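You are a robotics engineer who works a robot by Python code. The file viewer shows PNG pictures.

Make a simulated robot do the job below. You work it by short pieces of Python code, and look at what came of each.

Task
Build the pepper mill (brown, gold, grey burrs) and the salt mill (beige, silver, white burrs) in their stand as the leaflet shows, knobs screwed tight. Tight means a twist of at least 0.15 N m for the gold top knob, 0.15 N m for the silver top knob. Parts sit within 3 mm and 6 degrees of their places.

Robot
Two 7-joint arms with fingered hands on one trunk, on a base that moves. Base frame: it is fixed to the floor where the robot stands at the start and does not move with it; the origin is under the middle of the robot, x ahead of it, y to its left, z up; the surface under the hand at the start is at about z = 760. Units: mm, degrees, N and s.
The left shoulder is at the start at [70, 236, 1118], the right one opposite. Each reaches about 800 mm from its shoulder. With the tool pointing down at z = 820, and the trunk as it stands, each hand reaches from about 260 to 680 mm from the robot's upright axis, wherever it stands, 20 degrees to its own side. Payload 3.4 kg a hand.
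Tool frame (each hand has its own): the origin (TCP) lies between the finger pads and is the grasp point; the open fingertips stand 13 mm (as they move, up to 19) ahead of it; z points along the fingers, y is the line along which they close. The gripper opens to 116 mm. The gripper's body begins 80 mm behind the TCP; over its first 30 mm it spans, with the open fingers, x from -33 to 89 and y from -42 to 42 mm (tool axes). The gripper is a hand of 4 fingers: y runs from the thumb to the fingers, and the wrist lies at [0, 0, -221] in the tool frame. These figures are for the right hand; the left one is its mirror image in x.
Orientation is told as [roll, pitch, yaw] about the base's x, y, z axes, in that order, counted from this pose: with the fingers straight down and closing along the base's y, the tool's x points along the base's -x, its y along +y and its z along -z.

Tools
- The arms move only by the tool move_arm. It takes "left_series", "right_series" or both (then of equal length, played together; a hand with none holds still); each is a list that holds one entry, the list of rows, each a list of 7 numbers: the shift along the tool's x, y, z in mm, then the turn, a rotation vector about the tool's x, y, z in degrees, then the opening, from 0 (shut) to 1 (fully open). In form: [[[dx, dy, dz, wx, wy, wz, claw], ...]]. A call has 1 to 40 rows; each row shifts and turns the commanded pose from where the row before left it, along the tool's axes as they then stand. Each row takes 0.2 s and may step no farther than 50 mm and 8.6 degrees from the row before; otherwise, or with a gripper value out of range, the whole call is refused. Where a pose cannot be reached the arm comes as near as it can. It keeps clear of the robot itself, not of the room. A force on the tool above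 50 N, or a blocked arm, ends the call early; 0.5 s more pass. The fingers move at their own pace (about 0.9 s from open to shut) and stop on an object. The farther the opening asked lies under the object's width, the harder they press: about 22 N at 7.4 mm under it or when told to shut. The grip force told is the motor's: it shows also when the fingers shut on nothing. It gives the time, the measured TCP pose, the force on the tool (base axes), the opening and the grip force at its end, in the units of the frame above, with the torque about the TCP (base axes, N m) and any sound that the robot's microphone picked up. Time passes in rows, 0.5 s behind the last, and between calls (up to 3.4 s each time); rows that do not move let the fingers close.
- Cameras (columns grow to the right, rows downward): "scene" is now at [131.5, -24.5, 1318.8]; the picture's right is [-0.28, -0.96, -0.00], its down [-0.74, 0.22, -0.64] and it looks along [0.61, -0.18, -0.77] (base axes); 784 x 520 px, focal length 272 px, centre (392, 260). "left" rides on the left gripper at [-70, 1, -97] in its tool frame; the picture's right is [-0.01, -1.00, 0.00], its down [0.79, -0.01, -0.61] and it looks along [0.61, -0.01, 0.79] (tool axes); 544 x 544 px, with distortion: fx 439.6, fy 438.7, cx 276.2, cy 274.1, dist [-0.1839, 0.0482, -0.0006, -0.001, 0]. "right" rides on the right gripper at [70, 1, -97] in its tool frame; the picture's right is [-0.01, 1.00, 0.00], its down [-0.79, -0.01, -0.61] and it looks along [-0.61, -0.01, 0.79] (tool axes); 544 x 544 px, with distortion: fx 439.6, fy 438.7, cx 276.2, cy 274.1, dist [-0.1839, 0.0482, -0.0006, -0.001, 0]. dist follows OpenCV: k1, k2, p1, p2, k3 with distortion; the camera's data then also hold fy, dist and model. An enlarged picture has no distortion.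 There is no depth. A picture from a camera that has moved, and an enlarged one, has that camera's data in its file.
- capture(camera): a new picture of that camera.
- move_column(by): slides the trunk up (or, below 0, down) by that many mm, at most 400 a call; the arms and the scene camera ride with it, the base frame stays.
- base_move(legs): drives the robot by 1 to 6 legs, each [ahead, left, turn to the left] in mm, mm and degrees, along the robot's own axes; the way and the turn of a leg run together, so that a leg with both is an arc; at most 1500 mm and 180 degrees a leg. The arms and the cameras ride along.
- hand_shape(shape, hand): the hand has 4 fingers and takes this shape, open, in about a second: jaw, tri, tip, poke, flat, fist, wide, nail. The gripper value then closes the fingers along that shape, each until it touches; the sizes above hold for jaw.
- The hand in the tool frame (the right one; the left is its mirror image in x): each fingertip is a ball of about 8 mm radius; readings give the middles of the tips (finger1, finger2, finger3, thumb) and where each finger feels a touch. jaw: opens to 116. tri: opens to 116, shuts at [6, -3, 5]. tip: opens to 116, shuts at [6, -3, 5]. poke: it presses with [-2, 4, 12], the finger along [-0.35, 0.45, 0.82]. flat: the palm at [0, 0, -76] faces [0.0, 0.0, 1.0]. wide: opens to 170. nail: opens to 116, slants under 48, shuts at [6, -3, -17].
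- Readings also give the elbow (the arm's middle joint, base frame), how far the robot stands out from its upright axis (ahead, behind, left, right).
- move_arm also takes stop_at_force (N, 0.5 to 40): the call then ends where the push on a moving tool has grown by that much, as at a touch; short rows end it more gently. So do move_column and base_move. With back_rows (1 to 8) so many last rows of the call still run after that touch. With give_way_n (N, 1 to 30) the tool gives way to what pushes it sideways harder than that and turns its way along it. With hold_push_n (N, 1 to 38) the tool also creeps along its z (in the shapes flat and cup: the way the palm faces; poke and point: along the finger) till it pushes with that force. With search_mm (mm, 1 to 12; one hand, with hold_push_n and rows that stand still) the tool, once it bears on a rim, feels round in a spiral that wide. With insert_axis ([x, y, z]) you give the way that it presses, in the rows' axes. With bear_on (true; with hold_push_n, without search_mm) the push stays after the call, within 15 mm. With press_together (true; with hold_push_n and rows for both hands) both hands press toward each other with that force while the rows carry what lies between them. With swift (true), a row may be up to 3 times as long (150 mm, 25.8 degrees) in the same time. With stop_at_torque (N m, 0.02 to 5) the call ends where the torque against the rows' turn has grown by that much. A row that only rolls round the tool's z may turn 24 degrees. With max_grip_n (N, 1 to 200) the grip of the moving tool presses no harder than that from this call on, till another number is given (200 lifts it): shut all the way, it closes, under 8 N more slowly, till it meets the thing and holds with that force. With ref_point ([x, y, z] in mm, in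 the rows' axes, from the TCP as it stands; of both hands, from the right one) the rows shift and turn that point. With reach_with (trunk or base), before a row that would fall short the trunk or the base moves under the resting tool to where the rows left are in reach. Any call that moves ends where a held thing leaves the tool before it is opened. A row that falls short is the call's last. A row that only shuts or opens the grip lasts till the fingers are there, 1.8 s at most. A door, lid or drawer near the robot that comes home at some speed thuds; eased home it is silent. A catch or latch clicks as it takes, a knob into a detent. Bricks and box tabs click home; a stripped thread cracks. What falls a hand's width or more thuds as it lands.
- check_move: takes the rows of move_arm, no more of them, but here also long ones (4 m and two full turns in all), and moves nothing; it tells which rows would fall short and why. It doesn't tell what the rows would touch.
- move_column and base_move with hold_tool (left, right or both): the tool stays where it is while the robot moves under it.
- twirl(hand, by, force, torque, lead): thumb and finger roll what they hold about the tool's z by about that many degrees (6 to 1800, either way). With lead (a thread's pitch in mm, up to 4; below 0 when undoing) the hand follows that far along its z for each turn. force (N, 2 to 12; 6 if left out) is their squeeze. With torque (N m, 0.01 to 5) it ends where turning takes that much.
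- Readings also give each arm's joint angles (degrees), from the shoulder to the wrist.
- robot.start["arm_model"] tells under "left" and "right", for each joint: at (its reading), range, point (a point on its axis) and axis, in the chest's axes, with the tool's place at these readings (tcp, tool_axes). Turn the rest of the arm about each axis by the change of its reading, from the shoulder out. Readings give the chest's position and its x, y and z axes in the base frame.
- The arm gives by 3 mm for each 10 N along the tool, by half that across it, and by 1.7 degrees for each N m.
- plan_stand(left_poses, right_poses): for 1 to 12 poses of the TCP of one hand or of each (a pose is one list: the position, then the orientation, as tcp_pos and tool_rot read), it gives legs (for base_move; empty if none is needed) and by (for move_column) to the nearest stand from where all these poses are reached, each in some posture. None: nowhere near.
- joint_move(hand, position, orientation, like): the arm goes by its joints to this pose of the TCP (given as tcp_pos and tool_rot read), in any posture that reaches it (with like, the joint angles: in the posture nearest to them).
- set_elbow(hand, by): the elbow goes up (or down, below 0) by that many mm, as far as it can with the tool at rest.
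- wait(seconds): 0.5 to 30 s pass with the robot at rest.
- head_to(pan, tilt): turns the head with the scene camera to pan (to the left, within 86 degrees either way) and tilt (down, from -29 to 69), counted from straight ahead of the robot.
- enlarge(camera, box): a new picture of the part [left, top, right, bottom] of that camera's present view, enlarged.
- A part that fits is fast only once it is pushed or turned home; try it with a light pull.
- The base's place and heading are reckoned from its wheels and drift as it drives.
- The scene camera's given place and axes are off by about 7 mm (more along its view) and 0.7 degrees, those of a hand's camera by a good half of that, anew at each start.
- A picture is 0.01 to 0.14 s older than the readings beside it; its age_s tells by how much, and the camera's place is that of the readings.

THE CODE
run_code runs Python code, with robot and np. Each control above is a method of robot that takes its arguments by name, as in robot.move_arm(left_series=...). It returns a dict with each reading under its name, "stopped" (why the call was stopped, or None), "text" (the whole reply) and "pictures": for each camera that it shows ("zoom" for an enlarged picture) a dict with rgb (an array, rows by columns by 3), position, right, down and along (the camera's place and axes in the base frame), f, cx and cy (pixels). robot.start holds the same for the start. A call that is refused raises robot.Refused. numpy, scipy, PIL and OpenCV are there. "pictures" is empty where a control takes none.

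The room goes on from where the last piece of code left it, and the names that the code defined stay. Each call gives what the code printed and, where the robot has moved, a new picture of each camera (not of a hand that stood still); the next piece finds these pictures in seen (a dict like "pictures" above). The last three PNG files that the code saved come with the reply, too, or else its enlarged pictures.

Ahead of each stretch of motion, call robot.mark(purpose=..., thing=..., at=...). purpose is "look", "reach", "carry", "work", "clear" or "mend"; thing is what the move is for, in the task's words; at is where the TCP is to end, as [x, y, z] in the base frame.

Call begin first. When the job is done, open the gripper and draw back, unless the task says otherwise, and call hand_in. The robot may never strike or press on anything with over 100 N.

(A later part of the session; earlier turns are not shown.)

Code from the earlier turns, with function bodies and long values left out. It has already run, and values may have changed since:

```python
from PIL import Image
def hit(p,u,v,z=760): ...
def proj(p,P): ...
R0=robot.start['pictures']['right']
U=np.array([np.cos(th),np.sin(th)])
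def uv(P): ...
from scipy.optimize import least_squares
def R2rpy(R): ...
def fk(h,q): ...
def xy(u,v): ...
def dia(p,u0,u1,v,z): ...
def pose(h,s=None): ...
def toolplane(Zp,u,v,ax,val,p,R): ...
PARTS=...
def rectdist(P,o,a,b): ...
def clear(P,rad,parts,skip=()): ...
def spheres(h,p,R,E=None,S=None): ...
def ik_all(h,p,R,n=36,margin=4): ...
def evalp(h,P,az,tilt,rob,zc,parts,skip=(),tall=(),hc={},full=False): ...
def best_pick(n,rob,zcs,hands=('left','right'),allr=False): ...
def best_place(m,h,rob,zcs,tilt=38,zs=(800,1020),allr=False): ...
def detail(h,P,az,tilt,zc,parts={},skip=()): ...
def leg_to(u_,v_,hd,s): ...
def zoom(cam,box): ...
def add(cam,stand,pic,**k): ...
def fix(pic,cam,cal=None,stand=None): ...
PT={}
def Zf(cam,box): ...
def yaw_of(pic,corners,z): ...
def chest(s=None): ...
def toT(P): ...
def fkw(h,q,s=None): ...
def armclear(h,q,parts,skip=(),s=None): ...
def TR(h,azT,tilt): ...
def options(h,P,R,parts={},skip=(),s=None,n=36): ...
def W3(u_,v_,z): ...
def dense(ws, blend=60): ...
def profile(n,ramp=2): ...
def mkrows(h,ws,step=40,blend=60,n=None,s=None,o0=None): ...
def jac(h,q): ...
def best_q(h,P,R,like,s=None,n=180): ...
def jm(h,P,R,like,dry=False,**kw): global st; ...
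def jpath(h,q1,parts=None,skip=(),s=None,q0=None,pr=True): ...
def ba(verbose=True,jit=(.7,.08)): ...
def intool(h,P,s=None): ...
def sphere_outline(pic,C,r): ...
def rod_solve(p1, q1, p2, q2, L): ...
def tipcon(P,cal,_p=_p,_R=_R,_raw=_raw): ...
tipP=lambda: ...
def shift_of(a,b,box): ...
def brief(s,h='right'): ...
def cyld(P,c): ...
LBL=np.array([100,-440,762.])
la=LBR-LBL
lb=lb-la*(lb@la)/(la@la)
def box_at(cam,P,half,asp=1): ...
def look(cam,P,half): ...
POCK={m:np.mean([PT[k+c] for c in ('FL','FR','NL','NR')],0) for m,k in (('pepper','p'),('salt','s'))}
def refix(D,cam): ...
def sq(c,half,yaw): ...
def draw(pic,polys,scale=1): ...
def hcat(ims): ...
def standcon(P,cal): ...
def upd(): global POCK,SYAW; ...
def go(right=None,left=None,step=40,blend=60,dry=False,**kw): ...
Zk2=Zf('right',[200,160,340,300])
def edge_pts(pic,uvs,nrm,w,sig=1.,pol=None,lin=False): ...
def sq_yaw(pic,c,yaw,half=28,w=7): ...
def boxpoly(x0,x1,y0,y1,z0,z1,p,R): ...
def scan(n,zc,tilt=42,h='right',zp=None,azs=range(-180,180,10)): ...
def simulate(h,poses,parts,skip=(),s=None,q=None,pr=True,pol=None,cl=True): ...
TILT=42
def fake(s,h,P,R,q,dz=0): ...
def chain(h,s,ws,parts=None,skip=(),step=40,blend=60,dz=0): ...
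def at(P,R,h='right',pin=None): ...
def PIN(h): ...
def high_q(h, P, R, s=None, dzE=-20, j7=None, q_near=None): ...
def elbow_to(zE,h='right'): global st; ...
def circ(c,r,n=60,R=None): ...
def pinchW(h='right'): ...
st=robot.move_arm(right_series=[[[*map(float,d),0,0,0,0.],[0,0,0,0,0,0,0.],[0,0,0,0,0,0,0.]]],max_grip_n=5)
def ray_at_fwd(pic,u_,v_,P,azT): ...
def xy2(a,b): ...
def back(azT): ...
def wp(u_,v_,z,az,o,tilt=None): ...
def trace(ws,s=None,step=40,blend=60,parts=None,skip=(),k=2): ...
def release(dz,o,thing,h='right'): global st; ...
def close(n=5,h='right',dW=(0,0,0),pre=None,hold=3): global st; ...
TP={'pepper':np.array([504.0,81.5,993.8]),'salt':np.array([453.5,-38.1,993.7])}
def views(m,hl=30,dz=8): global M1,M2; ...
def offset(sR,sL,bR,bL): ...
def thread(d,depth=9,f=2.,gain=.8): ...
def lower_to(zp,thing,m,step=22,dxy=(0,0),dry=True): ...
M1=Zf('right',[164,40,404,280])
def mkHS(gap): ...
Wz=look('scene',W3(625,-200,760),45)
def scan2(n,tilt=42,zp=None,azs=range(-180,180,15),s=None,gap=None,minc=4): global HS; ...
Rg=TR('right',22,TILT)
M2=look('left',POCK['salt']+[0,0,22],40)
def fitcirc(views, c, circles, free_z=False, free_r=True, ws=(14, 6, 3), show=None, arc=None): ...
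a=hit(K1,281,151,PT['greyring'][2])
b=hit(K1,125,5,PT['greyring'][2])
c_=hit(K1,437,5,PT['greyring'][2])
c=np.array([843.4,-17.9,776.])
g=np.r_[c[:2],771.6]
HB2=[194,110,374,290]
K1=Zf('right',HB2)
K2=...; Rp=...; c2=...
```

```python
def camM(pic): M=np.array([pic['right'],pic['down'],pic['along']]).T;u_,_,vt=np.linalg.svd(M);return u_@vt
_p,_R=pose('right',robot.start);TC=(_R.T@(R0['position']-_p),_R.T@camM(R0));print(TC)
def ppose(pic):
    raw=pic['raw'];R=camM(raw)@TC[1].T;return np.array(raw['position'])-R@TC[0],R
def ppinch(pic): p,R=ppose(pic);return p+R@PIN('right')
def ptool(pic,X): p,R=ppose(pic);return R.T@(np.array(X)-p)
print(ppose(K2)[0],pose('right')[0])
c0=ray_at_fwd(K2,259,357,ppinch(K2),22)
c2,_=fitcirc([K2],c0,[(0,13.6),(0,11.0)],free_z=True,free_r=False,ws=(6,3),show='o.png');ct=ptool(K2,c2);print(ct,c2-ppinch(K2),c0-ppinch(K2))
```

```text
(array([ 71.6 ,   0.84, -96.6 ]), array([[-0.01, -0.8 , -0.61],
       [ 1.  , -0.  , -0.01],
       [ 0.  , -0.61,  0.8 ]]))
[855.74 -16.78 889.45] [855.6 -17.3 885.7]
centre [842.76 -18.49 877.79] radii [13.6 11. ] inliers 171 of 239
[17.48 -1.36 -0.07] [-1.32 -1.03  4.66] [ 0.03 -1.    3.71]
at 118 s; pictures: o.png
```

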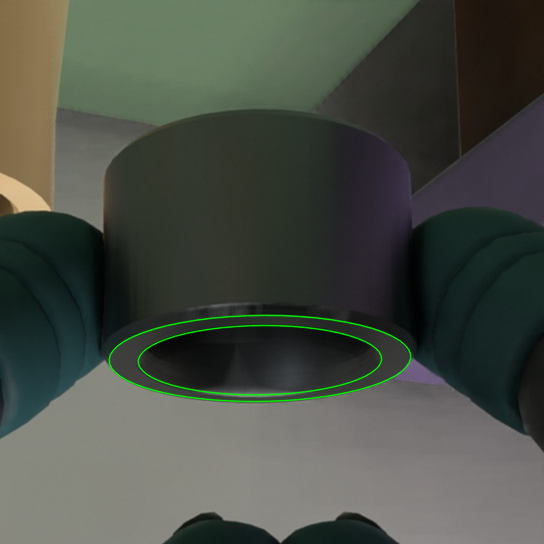

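```python
def sync(pic=None):
    global st
    if pic is None: raw=robot.capture(camera='right')['pictures']['right'];pic={'raw':raw}
    p,R=ppose(pic);st=dict(st);st['right_tcp_pos']=list(p);st['right_tool_rot']=list(R2rpy(R))
sync(K2);del PARTS['greyring']
ct=ptool(K2,(c2+c0)/2)
P2=at(TP['pepper']+[0,0,16+25],Rp,pin=ct);q2=best_q('right',P2,Rp,np.array([109,16,-112,92,-29,56,18.]))
robot.mark(purpose='carry',thing='grey ring burr',at=list(map(float,P2)))
jm('right',P2,Rp,q2);brief(st)
M1=Zf('right',[164,20,404,260]);M2=look('left',TP['pepper']+[0,0,18],45);sync(M1);print(proj(M1,TP['pepper']),proj(M2,TP['pepper']))
```

```text
q1 [ 111.   16. -112.   90.  -28.   54.   19.] min clear 35 pepshaft 20 path [([457, -87, 889], 42), ([394, 22, 961], 55), ([285, 71, 1034], 67), ([169, 50, 1075], 69), ([92, -24, 1073], 60), ([82, -114, 1048], 42)]
Traceback (most recent call last):
  File "code96", line 10, in <module>
    jm('right',P2,Rp,q2);brief(st)
    ~~^^^^^^^^^^^^^^^^^^
  File "code27", line 17, in jm
    st=robot.joint_move(hand=h,position=[float(x) for x in P],orientation=[float(x) for x in R2rpy(R)],like=[float(x) for x in q1])
Refused: it found no way there; nothing moved
at 118 s; pictures: scene
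```

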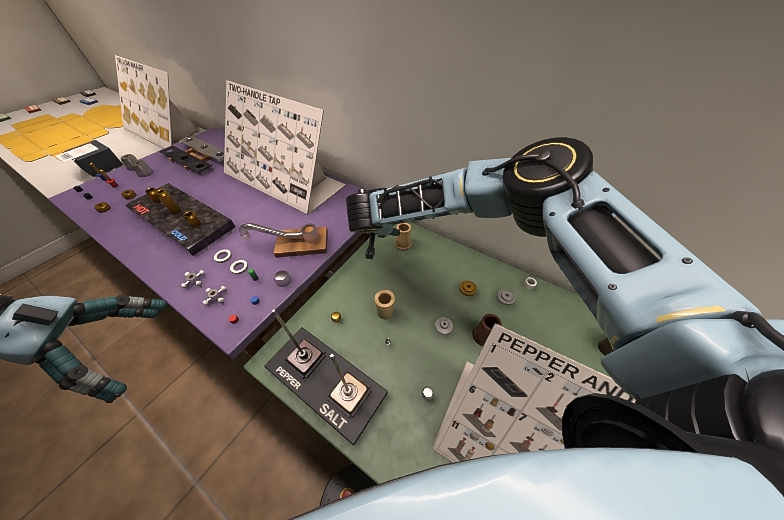

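```python
def dev(o):
    P=np.array([x[1] for x in o]);d=P[-1]-P[0];d/=np.linalg.norm(d);e=P-P[0];return np.linalg.norm(e-np.outer(e@d,d),axis=1).max()
Pm,Rm,_=wp(215,-125,1010,140,0);qm=best_q('right',Pm,Rm,np.array([105,25,-115,98,-25,30,35.]))
o=jpath('right',qm);print('dev',dev(o))
f=fake(st,'right',Pm,Rm,qm);P2=at(TP['pepper']+[0,0,16+12],Rp,pin=ct)
w2=[(P2+np.r_[U*25,18],Rp,0),(P2,Rp,0)];f=chain('right',f,w2,skip=('pepshaft',));f=chain('right',f,[(P2-[0,0,210],Rp,0)],skip=('pepshaft',))
robot.mark(purpose='carry',thing='grey ring burr',at=list(map(float,P2)))
jm('right',Pm,Rm,qm,pr=False);go(right=w2,step=32,blend=25,hold=1);brief(st)
M1=Zf('right',[164,20,404,260]);M2=look('left',TP['pepper']+[0,0,12],40);sync(M1);print(proj(M1,TP['pepper']),proj(M2,TP['pepper']))
```

```text
q1 [ 118.   33. -124.  101.  -33.   37.   33.] min clear 52 beigeLow 0 path [([457, -87, 889], 42), ([433, -7, 958], 55), ([366, 32, 1020], 65), ([284, 20, 1053], 67), ([222, -36, 1052], 58), ([205, -117, 1028], 42)]
dev 155.27976379301242
right 8 rows; min clear 83 saltshaft row 7 leaflet 148 maxerr 0.1 end q [ 109.   16. -112.   90.  -29.   53.   18.] elbow [ 340. -414. 1274.] min mg 23
right 8 rows; min clear 51 goldknob row 7 leaflet 82 maxerr 0.1 end q [  83.    8. -121.   75.  -36.   42.    2.] elbow [ 321. -383. 1149.] min mg 26
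Traceback (most recent call last):
  File "code97", line 9, in <module>
    jm('right',Pm,Rm,qm,pr=False);go(right=w2,step=32,blend=25,hold=1);brief(st)
    ~~^^^^^^^^^^^^^^^^^^^^^^^^^^^
  File "code27", line 17, in jm
    st=robot.joint_move(hand=h,position=[float(x) for x in P],orientation=[float(x) for x in R2rpy(R)],like=[float(x) for x in q1])
Refused: it found no way there; nothing moved
at 118 s; pictures: scene
```

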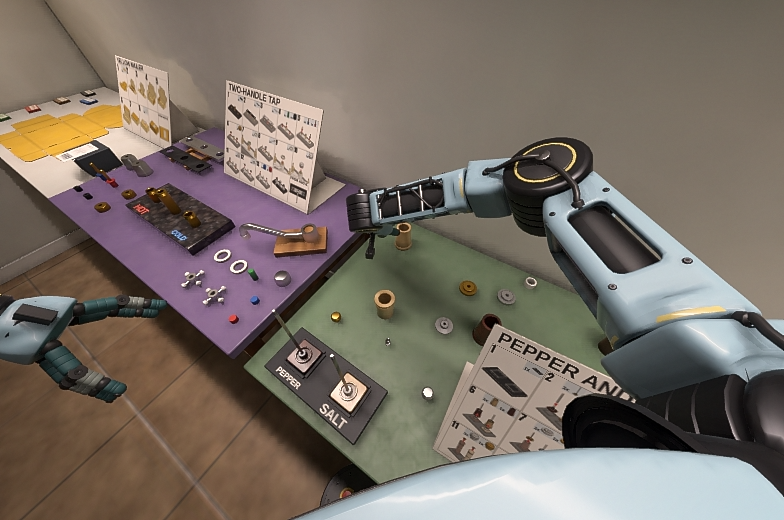

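```python
def perturbed(s,dz):
    p,R=pose('right',s);C,Rc=chest(s);q0=np.array(s['right_joint angles'],float);Q,E,mg=ik_all('right',Rc.T@(p-C),Rc.T@R,n=360,margin=0)
    k=np.linalg.norm(Q-q0,axis=1)<60;Q,E=Q[k],E[k];e0=fk('right',q0)[2][3];return Q[np.argmin(np.abs(E[:,2]-e0[2]-dz)+.02*np.linalg.norm(Q-q0,axis=1))]
def robust(ws,step=34,blend=70,s=None,parts=None,skip=(),dzs=(-20,0,20)):
    s=s or st;ps=mkrows('right',ws,step,blend,s=s)[1];out=[]
    for dz in dzs:
        L=simulate('right',ps,PARTS if parts is None else parts,skip,s=s,q=perturbed(s,dz),pr=False);Q=np.array([l[0] for l in L])
        out.append(f"[j6 {Q[-1,5]:.0f} j7 {Q[-1,6]:.0f} dq {np.abs(np.diff(Q,axis=0)).max():.0f} err {max(l[2] for l in L):.0f} lf {min(l[1][2] for l in L):.0f} cl {min(l[1][0] for l in L):.0f} Ez {L[-1][3][2]:.0f}]")
    return ' '.join(out)
for tl in (50,58,66,74):
    ws=[wp(340,-110,950,70,0,tl-4),wp(230,-115,1010,115,0,tl),(P2+np.r_[U*25,18],Rp,0),(P2,Rp,0)]
    print(tl,robust(ws,skip=('pepshaft',)))
```

```text
50 [j6 -61 j7 -151 dq 19 err 0 lf 103 cl 55 Ez 1221] [j6 50 j7 -10 dq 14 err 54 lf 115 cl 55 Ez 1351] [j6 50 j7 -9 dq 10 err 39 lf 125 cl 55 Ez 1351]
58 [j6 50 j7 -11 dq 8 err 3 lf 103 cl 55 Ez 1354] [j6 50 j7 -6 dq 7 err 0 lf 111 cl 55 Ez 1344] [j6 49 j7 -3 dq 7 err 0 lf 113 cl 55 Ez 1338]
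66 [j6 49 j7 2 dq 7 err 0 lf 80 cl 55 Ez 1324] [j6 50 j7 7 dq 7 err 0 lf 84 cl 55 Ez 1311] [j6 51 j7 10 dq 7 err 0 lf 86 cl 55 Ez 1303]
74 [j6 55 j7 22 dq 8 err 0 lf 57 cl 54 Ez 1257] [j6 59 j7 26 dq 8 err 0 lf 60 cl 54 Ez 1235] [j6 60 j7 28 dq 9 err 0 lf 61 cl 54 Ez 1224]
at 118 s; pictures: none, as the robot has not moved
```

```python
tl=68;ws=[wp(340,-110,950,70,0,tl-4),wp(230,-115,1010,115,0,tl),(P2+np.r_[U*25,18],Rp,0),(P2,Rp,0)]
print(robust(ws,skip=('pepshaft',)));ck=robot.check_move(right_series=[mkrows('right',ws,34,70)[0]])['text'];print(ck[:200])
if ck.startswith('every'):
    robot.mark(purpose='carry',thing='grey ring burr',at=list(map(float,P2)))
    go(right=ws,step=34,blend=70,hold=1);brief(st)
    M1=Zf('right',[164,20,404,260]);M2=look('left',TP['pepper']+[0,0,12],40);sync(M1);print(proj(M1,TP['pepper']),proj(M2,TP['pepper']))
```

```text
[j6 50 j7 6 dq 8 err 0 lf 74 cl 55 Ez 1314] [j6 51 j7 12 dq 8 err 0 lf 78 cl 55 Ez 1297] [j6 52 j7 14 dq 8 err 0 lf 79 cl 55 Ez 1288]
every row is in reach
right fingertips at the last pose, as now bent (base frame): [[492.0, 65.0, 1015.0], [474.0, 90.0, 1039.0], [480.0, 100.0, 1039.0], [513.0, 99.0, 1015.0]]
right tcp [ 492.3   86.5 1029.2] err [-0.33 -0.05 -4.72] [-0.41 -0.11 -0.23] gap 15.6 grip 5.1 F [-2.0, 0.1, -1.0] 
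   q [114.9, 12.0, -119.8, 90.1, -18.7, 50.5, 11.4] elbow [614.2, -275.3, 1297.9] tips [[19.5, 18.6, 4.4], [-18.1, 6.7, 4.7], [-19.9, -5.0, 5.1], [19.8, -21.3, 3.2]]
stopped None ["right joints allow a turn about the tool's z of: [190.0, -210.0]"] chest [208.1, -193.4, 1196.3]
124.3 [492.3, 86.5, 1029.2] [0.4, -41.7, 149.2] gap 15.6 grip 5.1 touch [[19.0, 13.0, 4.9], None, None, [19.1, -14.6, 4.1]] F [-2.0, 0.1, -1.0] None T [0.0, -0.02, 0.0] stopped None []
[247.37 282.04] [267.98 158.19]
at 124 s; pictures: scene, right, 292_zoom.png, 294_zoom.png
```

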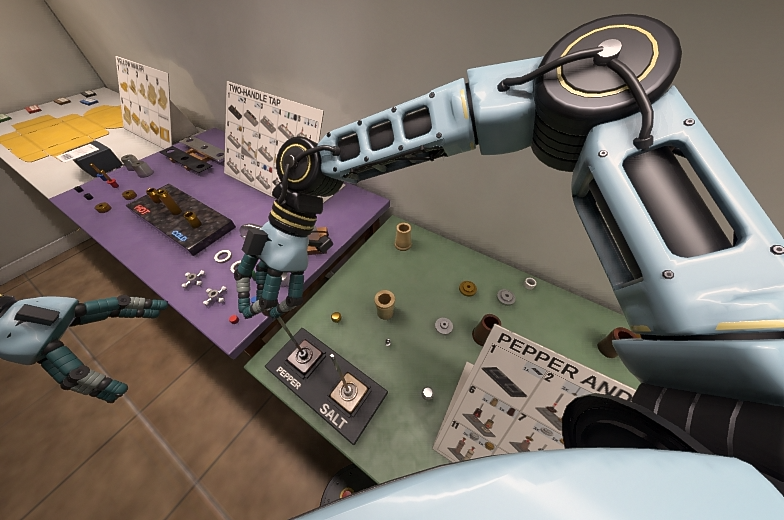

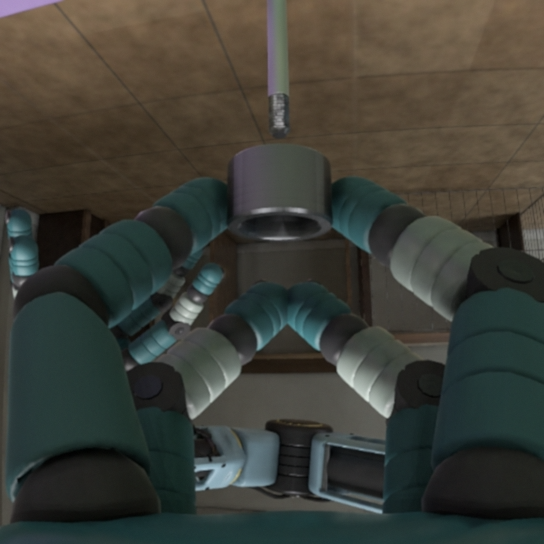

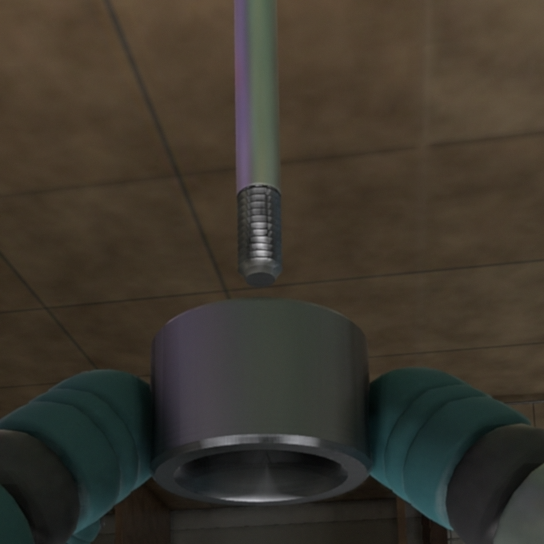

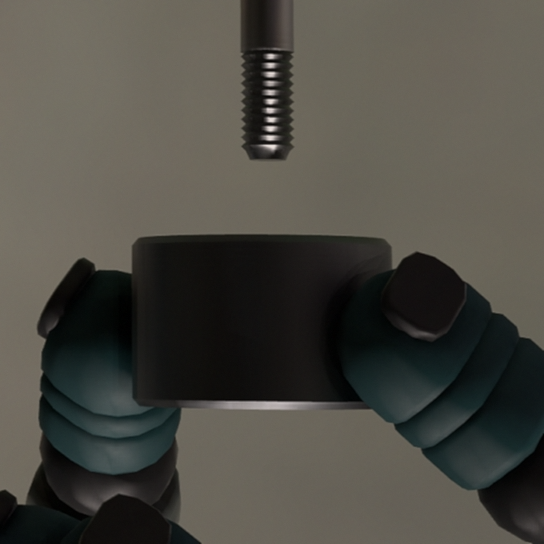

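```python
d=offset((261,280),(267,159),(260,345),(262,239))
zb=TP['pepper'][2]-d[2];off=pinchW()[2]-zb;print('pinch above ring bottom',off)
lower_to(812.5+off,'grey ring burr','pepper',dxy=d[:2])
def lowviews(m,hl=42):
    global M1,M2
    M1=Zf('right',[164,40,404,280]);M2=look('left',POCK[m]+[0,0,28],hl);sync(M1)
lowviews('pepper')
```

```text
shaft [505.07  78.83 993.7 ] part [ 503.98   79.77 1002.58] move [ 1.09 -0.94 -8.88]
pinch above ring bottom 12.409133860338557
right 12 rows; min clear 64 saltshaft row 10 leaflet 105 maxerr 0.2 end q [  90.    5. -127.   77.  -24.   40.   -2.] elbow [ 317. -374. 1181.] min mg 20
right tcp [493.7  87.  839.7] err [ 3.05  1.11 -1.51] [ 0.19 -0.16 -0.05] gap 15.6 grip 5.1 F [0.6, -0.3, -0.5] 
   q [90.3, 5.5, -127.0, 76.9, -24.7, 40.4, -2.1] elbow [624.2, -239.1, 1179.2] tips [[19.5, 18.6, 4.4], [-18.1, 6.7, 4.7], [-19.9, -5.0, 5.1], [19.8, -21.3, 3.2]]
stopped None ["right joints allow a turn about the tool's z of: [190.0, -190.0]"] chest [206.5, -193.0, 1195.5]
127.2 [493.7, 87.0, 839.7] [0.4, -41.9, 149.4] gap 15.6 grip 5.1 touch [[19.1, 12.6, 4.3], None, None, [18.6, -15.7, 3.7]] F [0.6, -0.3, -0.5] None T [0.0, -0.03, 0.01] stopped None []
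at 127 s; pictures: scene, right, 297_zoom.png, 299_zoom.png
```

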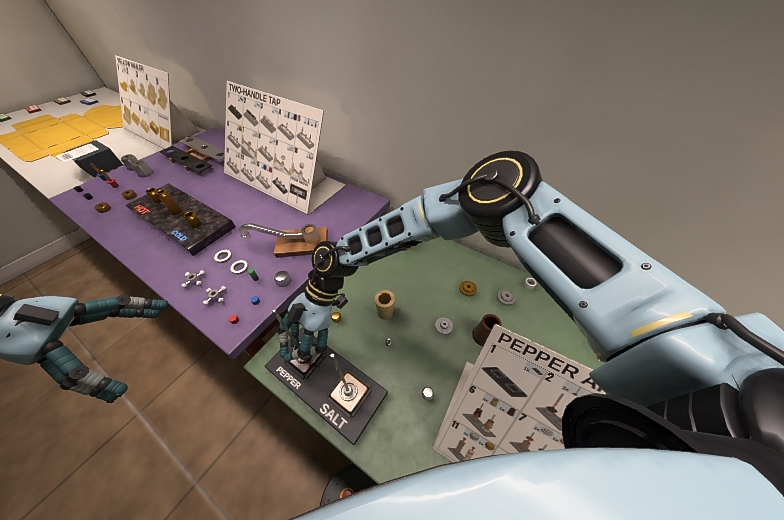

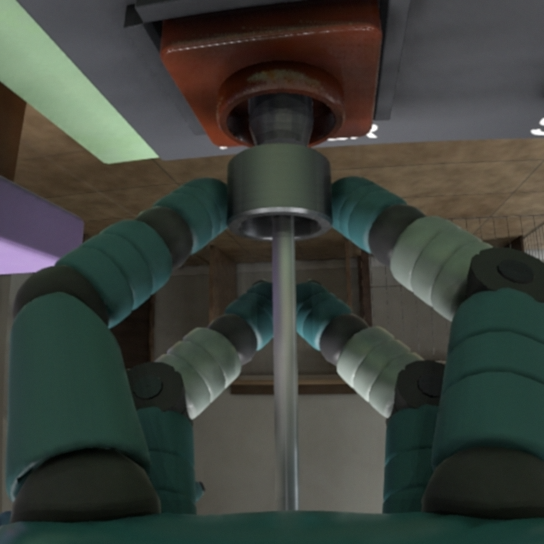

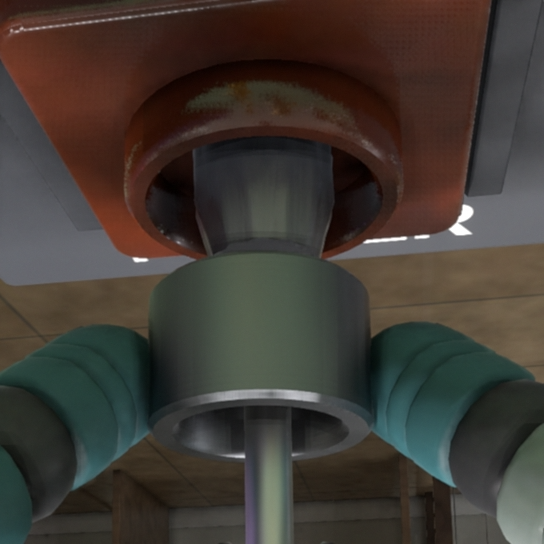

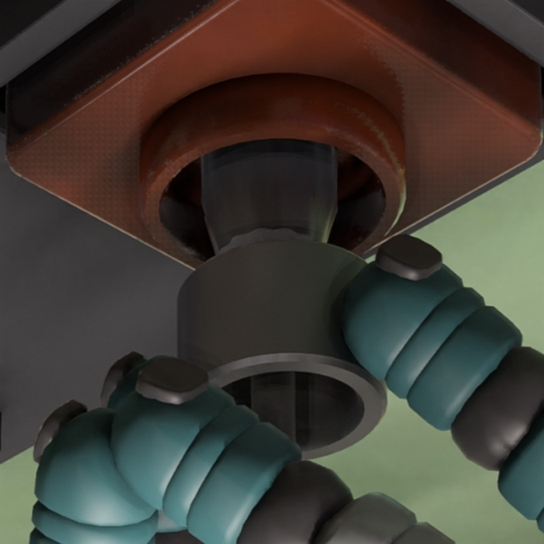

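```python
d=offset((268,425),(274,408),(261,425),(282,408))
p,R=pose('right');l=np.r_[d[:2]*.8,0];dz=808.8-pinchW()[2]
go(right=[(p+l+[0,0,-2],R,0),(p+l+[0,0,dz],R,0)],step=4,blend=1,stop_at_force=2.);brief(st);lowviews('pepper');print(pinchW())
```

```text
shaft [504.04  82.08 830.8 ] part [505.02  82.54 830.86] move [-0.98 -0.46 -0.06]
right tcp [493.1  86.1 823.5] err [ 0.14 -1.19 -1.58] [ 0.27 -0.08 -0.01] gap 15.6 grip 4.8 F [0.4, -0.2, -0.2] 
   q [87.6, 4.7, -127.2, 74.6, -25.2, 40.1, -3.3] elbow [621.8, -240.7, 1164.7] tips [[19.5, 18.6, 4.4], [-18.1, 6.7, 4.7], [-19.9, -5.0, 5.1], [19.8, -21.3, 3.2]]
stopped None ["right joints allow a turn about the tool's z of: [190.0, -190.0]"] chest [206.5, -193.1, 1195.5]
129.0 [493.1, 86.1, 823.5] [0.4, -41.9, 149.3] gap 15.6 grip 4.8 touch [[18.9, 12.7, 3.8], None, None, [19.0, -14.8, 4.8]] F [0.4, -0.2, -0.2] None T [0.05, 0.05, -0.01] stopped None []
[501.55  82.65 809.01]
at 129 s; pictures: scene, right, 302_zoom.png, 304_zoom.png
```

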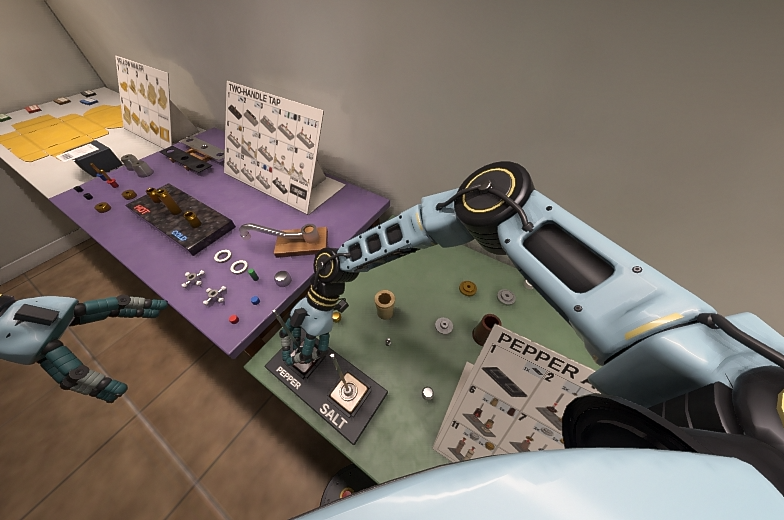

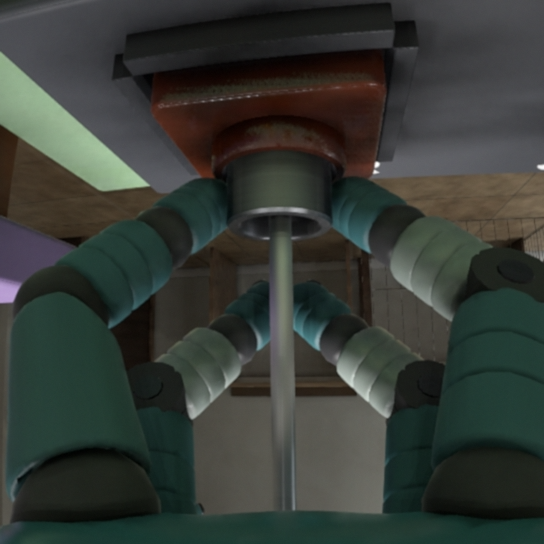

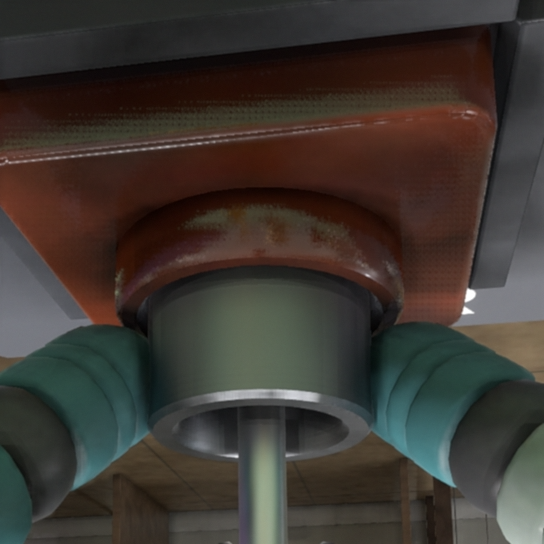

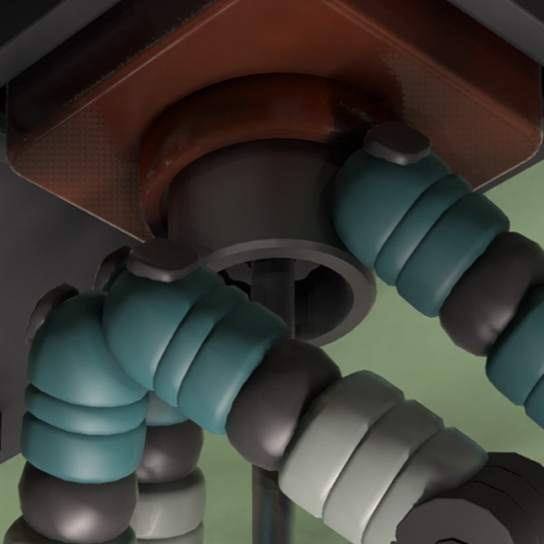

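```python
release(0,.33,'grey ring burr');sync()
print('purple back corner',uv(hit(Wz,105,48,760)),'green corner',uv(hit(Wz,122,137,760)))
p,R=pose('right');g=np.r_[PT['whitering'][:2],771.5]
for az in (330,345):
    Rg=TR('right',az,TILT)
    ws=[(p+back(170)*55+[0,0,35],R,.33),wp(300,-250,905,200,.33,34),wp(450,-400,905,260,.33,28),(at(g+[0,0,110]-np.r_[U*15,0],Rg),Rg,.33),(at(g+[0,0,50],Rg),Rg,.33)]
    print(az,robust(ws,step=40,skip=('pepshaft',)));f=chain('right',st,ws,blend=70,skip=('pepshaft',));chain('right',f,[(at(g,Rg),Rg,.3)],skip=('whitering',))
Rg=TR('right',0,TILT)
for tl in (42,50,60,68):
    ws=[(p+back(170)*55+[0,0,35],R,.33),wp(290,-240,915,130,.33,tl),wp(470,-400,915,60,.33,tl),(at(g+[0,0,110]-np.r_[U*15,0],Rg),Rg,.33),(at(g+[0,0,50],Rg),Rg,.33)]
    print(tl,robust(ws,step=40,skip=('pepshaft',)))
```

```text
130.3 [492.8, 86.0, 822.6] [0.3, -41.7, 149.2] gap 38.5 grip 0.0 touch None F [0.0, 0.5, 0.7] [-0.12, -0.08, 0.0] T [0.0, 0.02, 0.0] stopped None []
purple back corner [697.72  40.43 760.  ] green corner [630.85 -14.45 760.  ]
330 [j6 74 j7 -140 dq 7 err 0 lf 85 cl 10 Ez 1192] [j6 74 j7 -140 dq 7 err 0 lf 99 cl 10 Ez 1193] [j6 74 j7 -140 dq 7 err 0 lf 112 cl 10 Ez 1194]
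right 29 rows; min clear 10 wall row 28 leaflet 98 maxerr 0.2 end q [  98.   70. -136.  101. -135.   74. -140.] elbow [ 397. -656. 1193.] min mg 7
right 2 rows; min clear 10 wall row 1 leaflet 103 maxerr 0.0 end q [  88.   64. -134.   93. -137.   68. -135.] elbow [ 402. -629. 1172.] min mg 12
345 [j6 67 j7 -150 dq 8 err 0 lf 86 cl 13 Ez 1188] [j6 67 j7 -150 dq 8 err 0 lf 99 cl 13 Ez 1189] [j6 67 j7 -150 dq 8 err 0 lf 112 cl 13 Ez 1189]
right 31 rows; min clear 13 wall row 30 leaflet 98 maxerr 0.2 end q [  99.   78. -137.  107. -147.   67. -150.] elbow [ 384. -692. 1189.] min mg 7
right 2 rows; min clear 13 wall row 1 leaflet 104 maxerr 0.0 end q [  89.   71. -136.   99. -149.   61. -142.] elbow [ 395. -661. 1174.] min mg 10
42 [j6 56 j7 172 dq 14 err 89 lf 57 cl 8 Ez 1185] [j6 56 j7 172 dq 17 err 89 lf 57 cl 8 Ez 1185] [j6 56 j7 172 dq 20 err 93 lf 57 cl 8 Ez 1185]
50 [j6 56 j7 172 dq 14 err 89 lf 26 cl 8 Ez 1185] [j6 56 j7 172 dq 17 err 89 lf 26 cl 8 Ez 1185] [j6 56 j7 172 dq 18 err 89 lf 26 cl 8 Ez 1185]
60 [j6 -58 j7 14 dq 18 err 0 lf 66 cl 19 Ez 1169] [j6 -58 j7 13 dq 32 err 1 lf 67 cl 19 Ez 1168] [j6 56 j7 172 dq 35 err 89 lf -15 cl -15 Ez 1185]
68 [j6 -56 j7 18 dq 16 err 73 lf -33 cl -33 Ez 1185] [j6 -56 j7 18 dq 10 err 35 lf -14 cl -14 Ez 1185] [j6 -56 j7 18 dq 10 err 13 lf -1 cl -1 Ez 1185]
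at 130 s; pictures: scene, right
```

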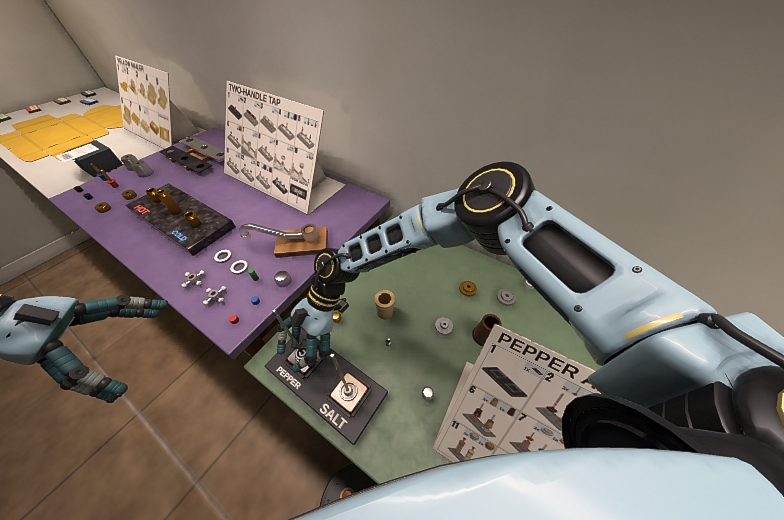

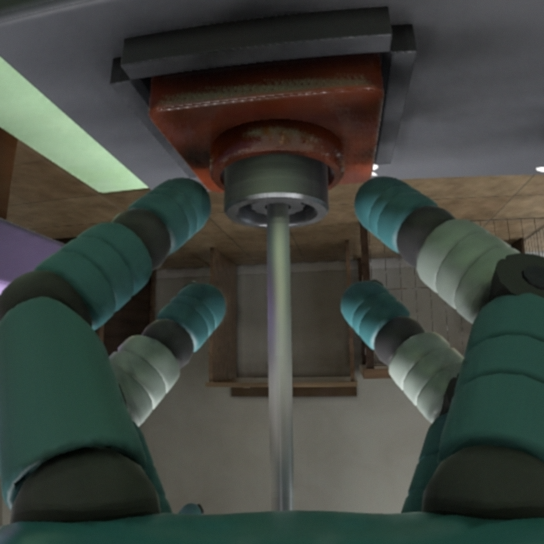

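```python
def clear(P,rad,parts,skip=()):
    out={'leaflet':(rectdist(P,LBL,la,lb)-rad).min(),'wall':(655-P[:,0]-rad).min()}
    for n,c in parts.items():
        if n not in skip: out[n]=(cyld(P,c)-rad).min()
    k=min(out,key=out.get);return out[k],k,out['leaflet']
Rg=TR('right',325,TILT)
ws=[(p+back(170)*55+[0,0,35],R,.33),wp(300,-250,905,200,.33,34),wp(450,-400,905,260,.33,28),(at(g+[0,0,105]-np.r_[U*15,0],Rg),Rg,.33),(at(g+[0,0,45],Rg),Rg,.33)]
def safe_go(ws,purpose,thing,step=40,blend=70,skip=(),minlf=35,mincl=8,hold=1,**kw):
    ps=mkrows('right',ws,step,blend);L=simulate('right',ps[1],PARTS,skip);ck=robot.check_move(right_series=[ps[0]])['text']
    if min(l[1][2] for l in L)<minlf or min(l[1][0] for l in L)<mincl or max(l[2] for l in L)>3 or not ck.startswith('every'): print('NOT MOVED',ck[:400]);return False
    robot.mark(purpose=purpose,thing=thing,at=list(map(float,ws[-1][0])));go(right=ws,step=step,blend=blend,hold=hold,**kw);return st['stopped'] is None
if safe_go(ws,'reach','white ring burr',skip=('pepshaft',)):
    K1=look('right',PT['whitering']-[0,0,6],70);sync(K1)
    c,rr=fitcirc([K1],np.r_[PT['whitering'][:2],777.6],[(0,13.5),(0,11.0)],free_z=True,free_r=False,ws=(25,10,3),show='o.png')
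```

```text
right 29 rows; min clear 25 wall row 28 leaflet 98 maxerr 0.2 end q [  97.   67. -136.   97. -131.   75. -137.] elbow [ 401. -641. 1192.] min mg 7
right tcp [ 836.7 -452.2  833.5] err [-0.27  1.56  0.69] [ 0.25 -0.19 -0.13] gap 37.9 grip 0.0 F [0.5, -0.3, 0.1] 
   q [90.6, 69.3, -126.8, 98.6, -134.3, 78.0, -138.1] elbow [602.7, -530.5, 1179.3] tips [[18.9, 26.3, 5.5], [-18.3, 27.0, 5.5], [-19.2, -26.8, 4.5], [19.5, -26.8, 4.7]]
stopped None ["right joints allow a turn about the tool's z of: [320.0, -40.0]"] chest [207.9, -194.5, 1193.7]
centre [ 829.54 -444.13  778.27] radii [13.5 11. ] inliers 49 of 110
at 137 s; pictures: scene, right, o.png
```

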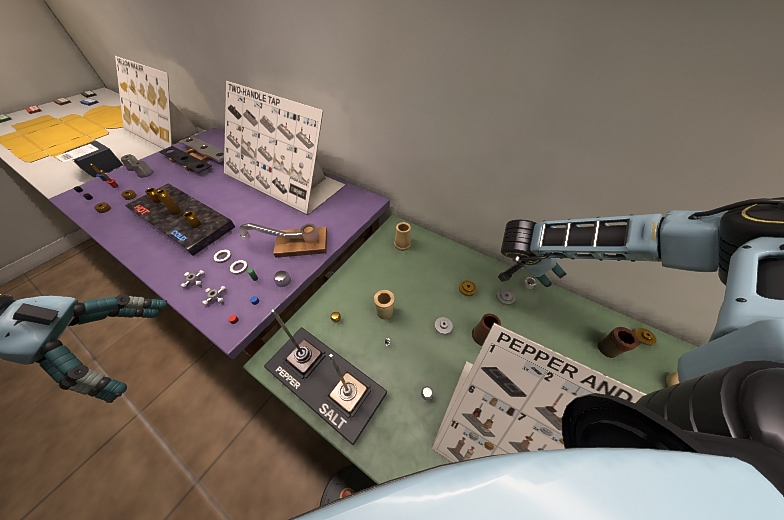

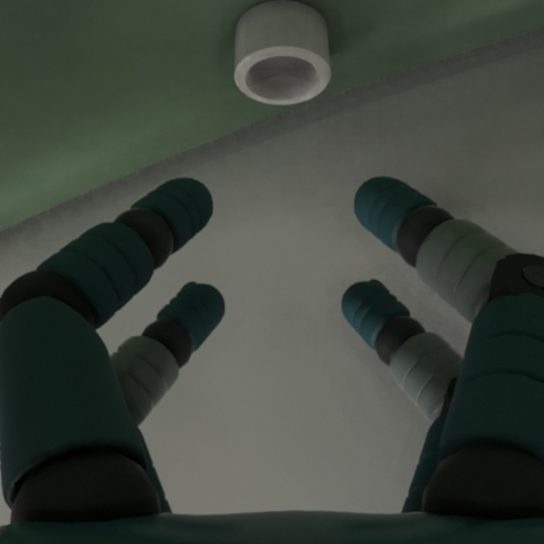

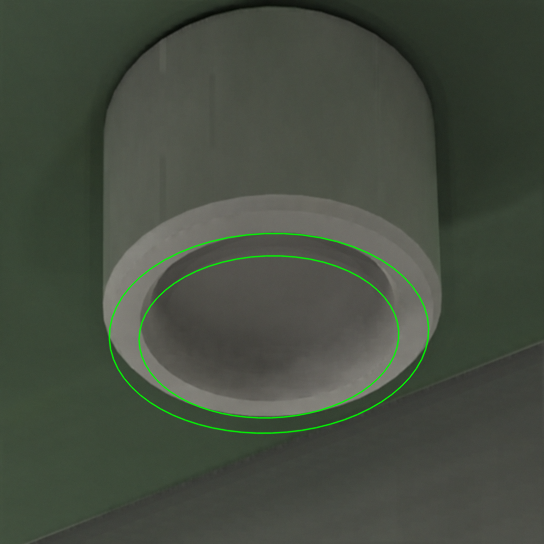

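```python
a=hit(K1,271,313,778.);b=hit(K1,277,7,760)-back(325)*14;print(a,b,PT['whitering'])
Image.fromarray(draw(K1,[circ(a,13),circ(a,11),circ(a-[0,0,1],14),circ(a-[0,0,18],14)])).save('o.png')
```

```text
[ 827.65 -441.02  778.  ] [ 829.61 -442.58  760.  ] [ 829.99 -444.37  777.67]
at 137 s; pictures: o.png
```

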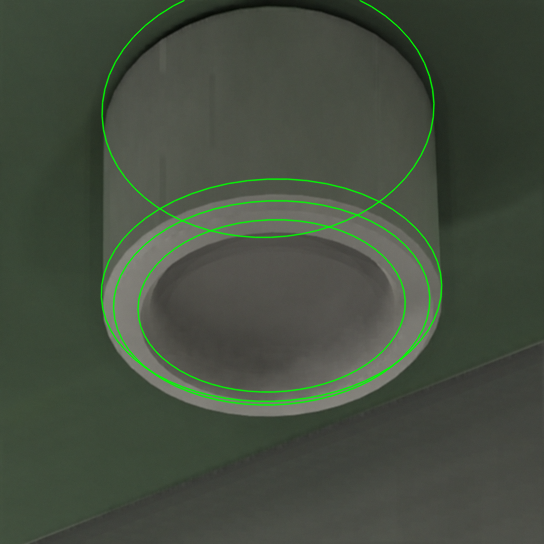

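```python
c=np.array([829.3,-442.9,777.8]);g=np.r_[c[:2],771.6]
robot.mark(purpose='reach',thing='white ring burr',at=list(map(float,at(g,Rg))))
go(right=[(at(g,Rg),Rg,.32)],step=14,hold=1)
K1=Zf('right',HB2);sync(K1);print(pinchW()-g)
Image.fromarray(draw(K1,[circ(np.r_[pinchW()[:2],z_],r_) for z_,r_ in ((760.5,14),(777,14),(777.8,11))])).save('o.png')
```

```text
right tcp [ 837.3 -450.8  786.1] err [ 1.02  1.48 -1.81] [-0.58  0.32 -0.34] gap 37.9 grip 0.1 F [0.0, -1.4, -0.8] 
   q [83.3, 62.6, -127.4, 90.7, -134.2, 73.0, -133.9] elbow [617.0, -507.6, 1162.2] tips [[18.9, 26.3, 5.5], [-18.3, 27.0, 5.5], [-19.2, -26.8, 4.5], [19.5, -26.8, 4.7]]
stopped None ["right joints allow a turn about the tool's z of: [320.0, -40.0]"] chest [208.0, -194.4, 1193.7]
[ 1.34 -0.53  0.73]
at 139 s; pictures: scene, right, o.png
```

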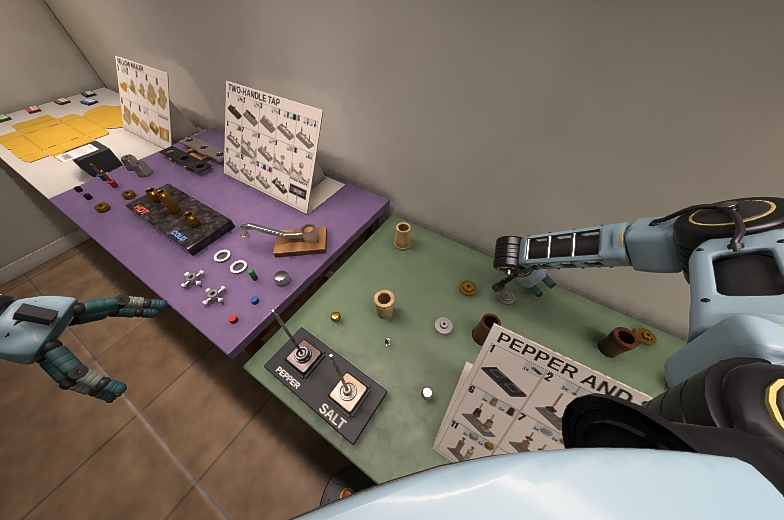

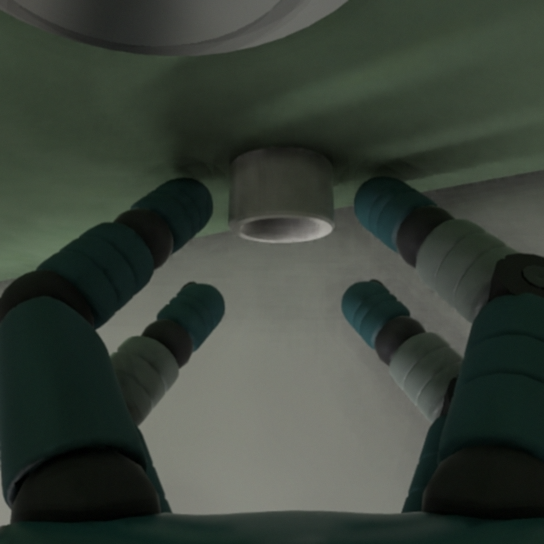

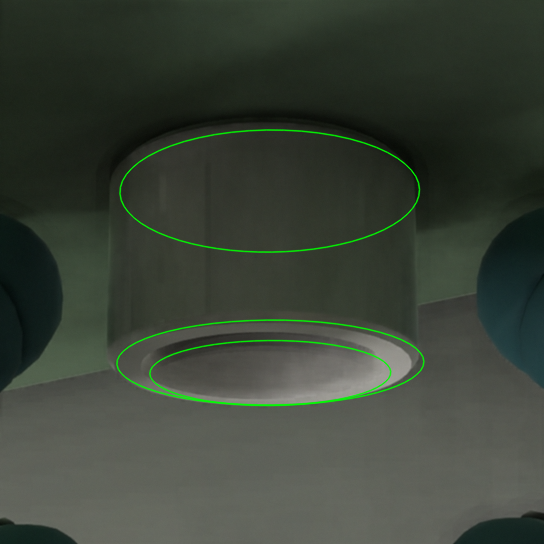

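```python
close(5,dW=back(325)*.8,pre=.27,hold=7);K1=Zf('right',HB2);sync(K1)
if st['stopped'] is None and st['right_grasp_force']>2:
    del PARTS['whitering'];p,R=pose('right');ct=ptool(K1,ppinch(K1)+[0,0,5.8])
    Rp=TR('right',188,TILT);P2=at(TP['salt']+[0,0,18+12],Rp,pin=ct)
    ws=[(p+[0,0,95],R,0),wp(450,-400,915,260,0,28),wp(290,-290,985,205,0,34),(P2+np.r_[U*40,20],Rp,0),(P2,Rp,0)]
    f=chain('right',st,ws,step=34,blend=60,skip=('saltshaft',));chain('right',f,[(P2-[0,0,210],Rp,0)],skip=('saltshaft',))
    if safe_go(ws,'carry','white ring burr',step=34,blend=60,skip=('saltshaft',),mincl=3):
        brief(st);M1=Zf('right',[164,20,404,260]);M2=look('left',TP['salt']+[0,0,12],34);sync(M1)
```

```text
141.6 [837.6, -449.9, 786.4] [-0.8, -42.3, -55.1] gap 15.7 grip 3.3 touch [[18.0, 13.6, 5.0], None, None, [18.6, -15.3, 3.9]] F [-0.7, -0.5, -0.2] [-0.03, -0.02, 0.33] T [0.02, 0.01, -0.02] stopped None []
[[19.3, 19.8, 5.8], [-19.4, 5.4, 4.9], [-19.6, -8.5, 4.9], [18.2, -21.1, 5.0]]
right 32 rows; min clear 23 silvmid row 0 leaflet 92 maxerr 0.2 end q [ 102.   33. -101.  114.  -43.   64.   18.] elbow [ 388. -481. 1238.] min mg 11
right 8 rows; min clear 50 spring1 row 7 leaflet 57 maxerr 0.2 end q [  79.   25. -115.   99.  -57.   50.    3.] elbow [ 370. -451. 1135.] min mg 30
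right 32 rows; min clear 23 silvmid row 0 leaflet 92 maxerr 0.2 end q [ 102.   33. -101.  114.  -43.   64.   18.] elbow [ 388. -481. 1238.] min mg 11
right tcp [ 442.6  -35.6 1035.4] err [0.58 0.44 1.19] [ 0.14  0.28 -0.07] gap 16.1 grip 5.1 F [0.5, -0.6, -0.1] 
   q [94.1, 33.9, -94.3, 113.8, -49.0, 67.3, 21.6] elbow [657.7, -367.3, 1216.6] tips [[18.7, 18.7, 4.1], [-19.4, 5.4, 4.9], [-19.2, -7.2, 4.8], [19.4, -21.2, 4.0]]
stopped None ["right joints allow a turn about the tool's z of: [200.0, -210.0]"] chest [207.1, -193.8, 1200.2]
148.9 [442.6, -35.6, 1035.4] [-0.1, -42.3, 167.7] gap 16.1 grip 5.1 touch [[17.6, 12.9, 5.5], None, None, [18.4, -15.3, 4.8]] F [0.5, -0.6, -0.1] None T [0.01, -0.03, 0.01] stopped None []
at 149 s; pictures: scene, right, 318_zoom.png, 321_zoom.png, 323_zoom.png
```

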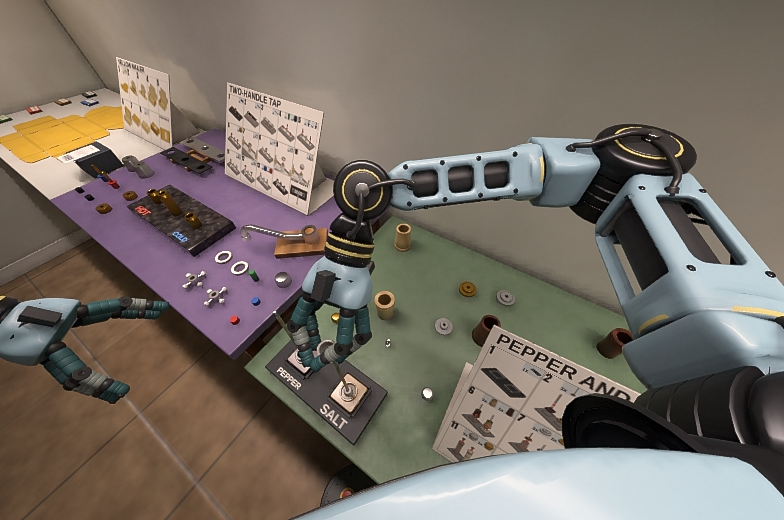

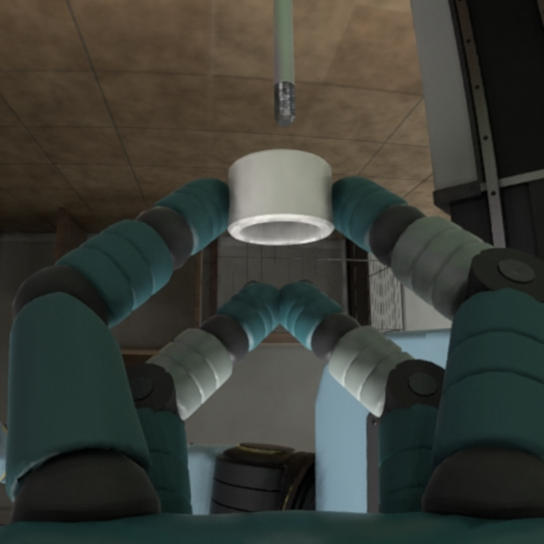

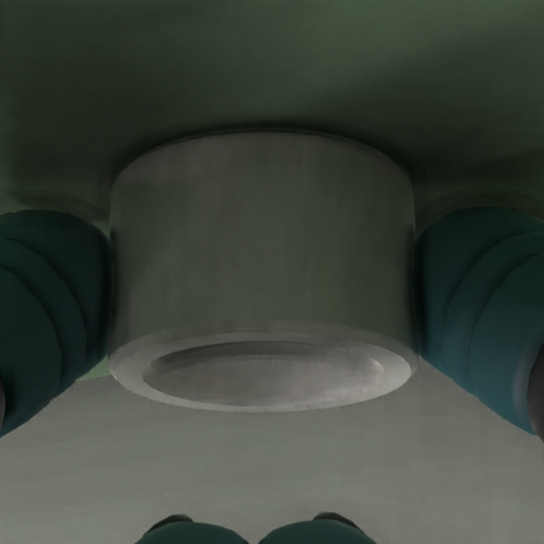

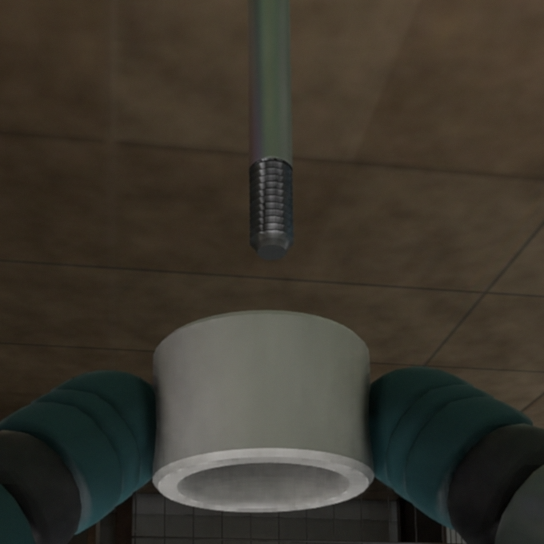

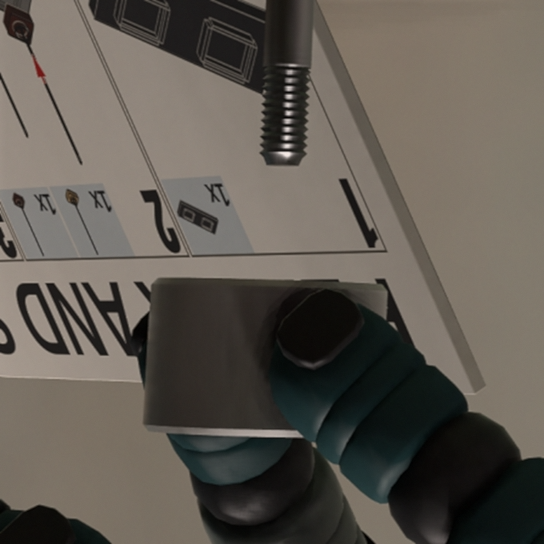

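```python
d=offset((272,253),(283,164),(262,355),(269,282))
zb=TP['salt'][2]-d[2];off=pinchW()[2]-zb;print('pinch above ring bottom',off)
lower_to(813+off,'white ring burr','salt',dxy=d[:2]);lowviews('salt',36)
```

```text
shaft [454.52 -39.48 993.05] part [ 453.11  -37.69 1007.32] move [  1.41  -1.79 -14.28]
pinch above ring bottom 12.069409129947417
right 12 rows; min clear 53 leaflet row 11 leaflet 53 maxerr 0.3 end q [  75.   28. -108.  101.  -63.   55.    6.] elbow [ 373. -466. 1126.] min mg 30
right tcp [444.8 -37.4 840.5] err [ 2.91  0.49 -0.96] [ 0.24 -0.15 -0.15] gap 16.1 grip 5.2 F [-0.6, -0.1, 0.5] 
   q [75.7, 28.8, -107.8, 101.6, -62.7, 55.2, 6.6] elbow [645.4, -347.0, 1122.3] tips [[18.7, 18.7, 4.1], [-19.4, 5.4, 4.9], [-19.2, -7.2, 4.8], [19.4, -21.2, 4.0]]
stopped None ["right joints allow a turn about the tool's z of: [200.0, -180.0]"] chest [206.6, -192.7, 1193.5]
151.8 [444.8, -37.4, 840.5] [-0.1, -42.3, 167.8] gap 16.1 grip 5.2 touch [[17.9, 12.8, 4.6], None, None, [19.2, -15.5, 3.8]] F [-0.6, -0.1, 0.5] None T [0.02, -0.04, 0.02] stopped None []
at 152 s; pictures: scene, right, 326_zoom.png, 328_zoom.png
```

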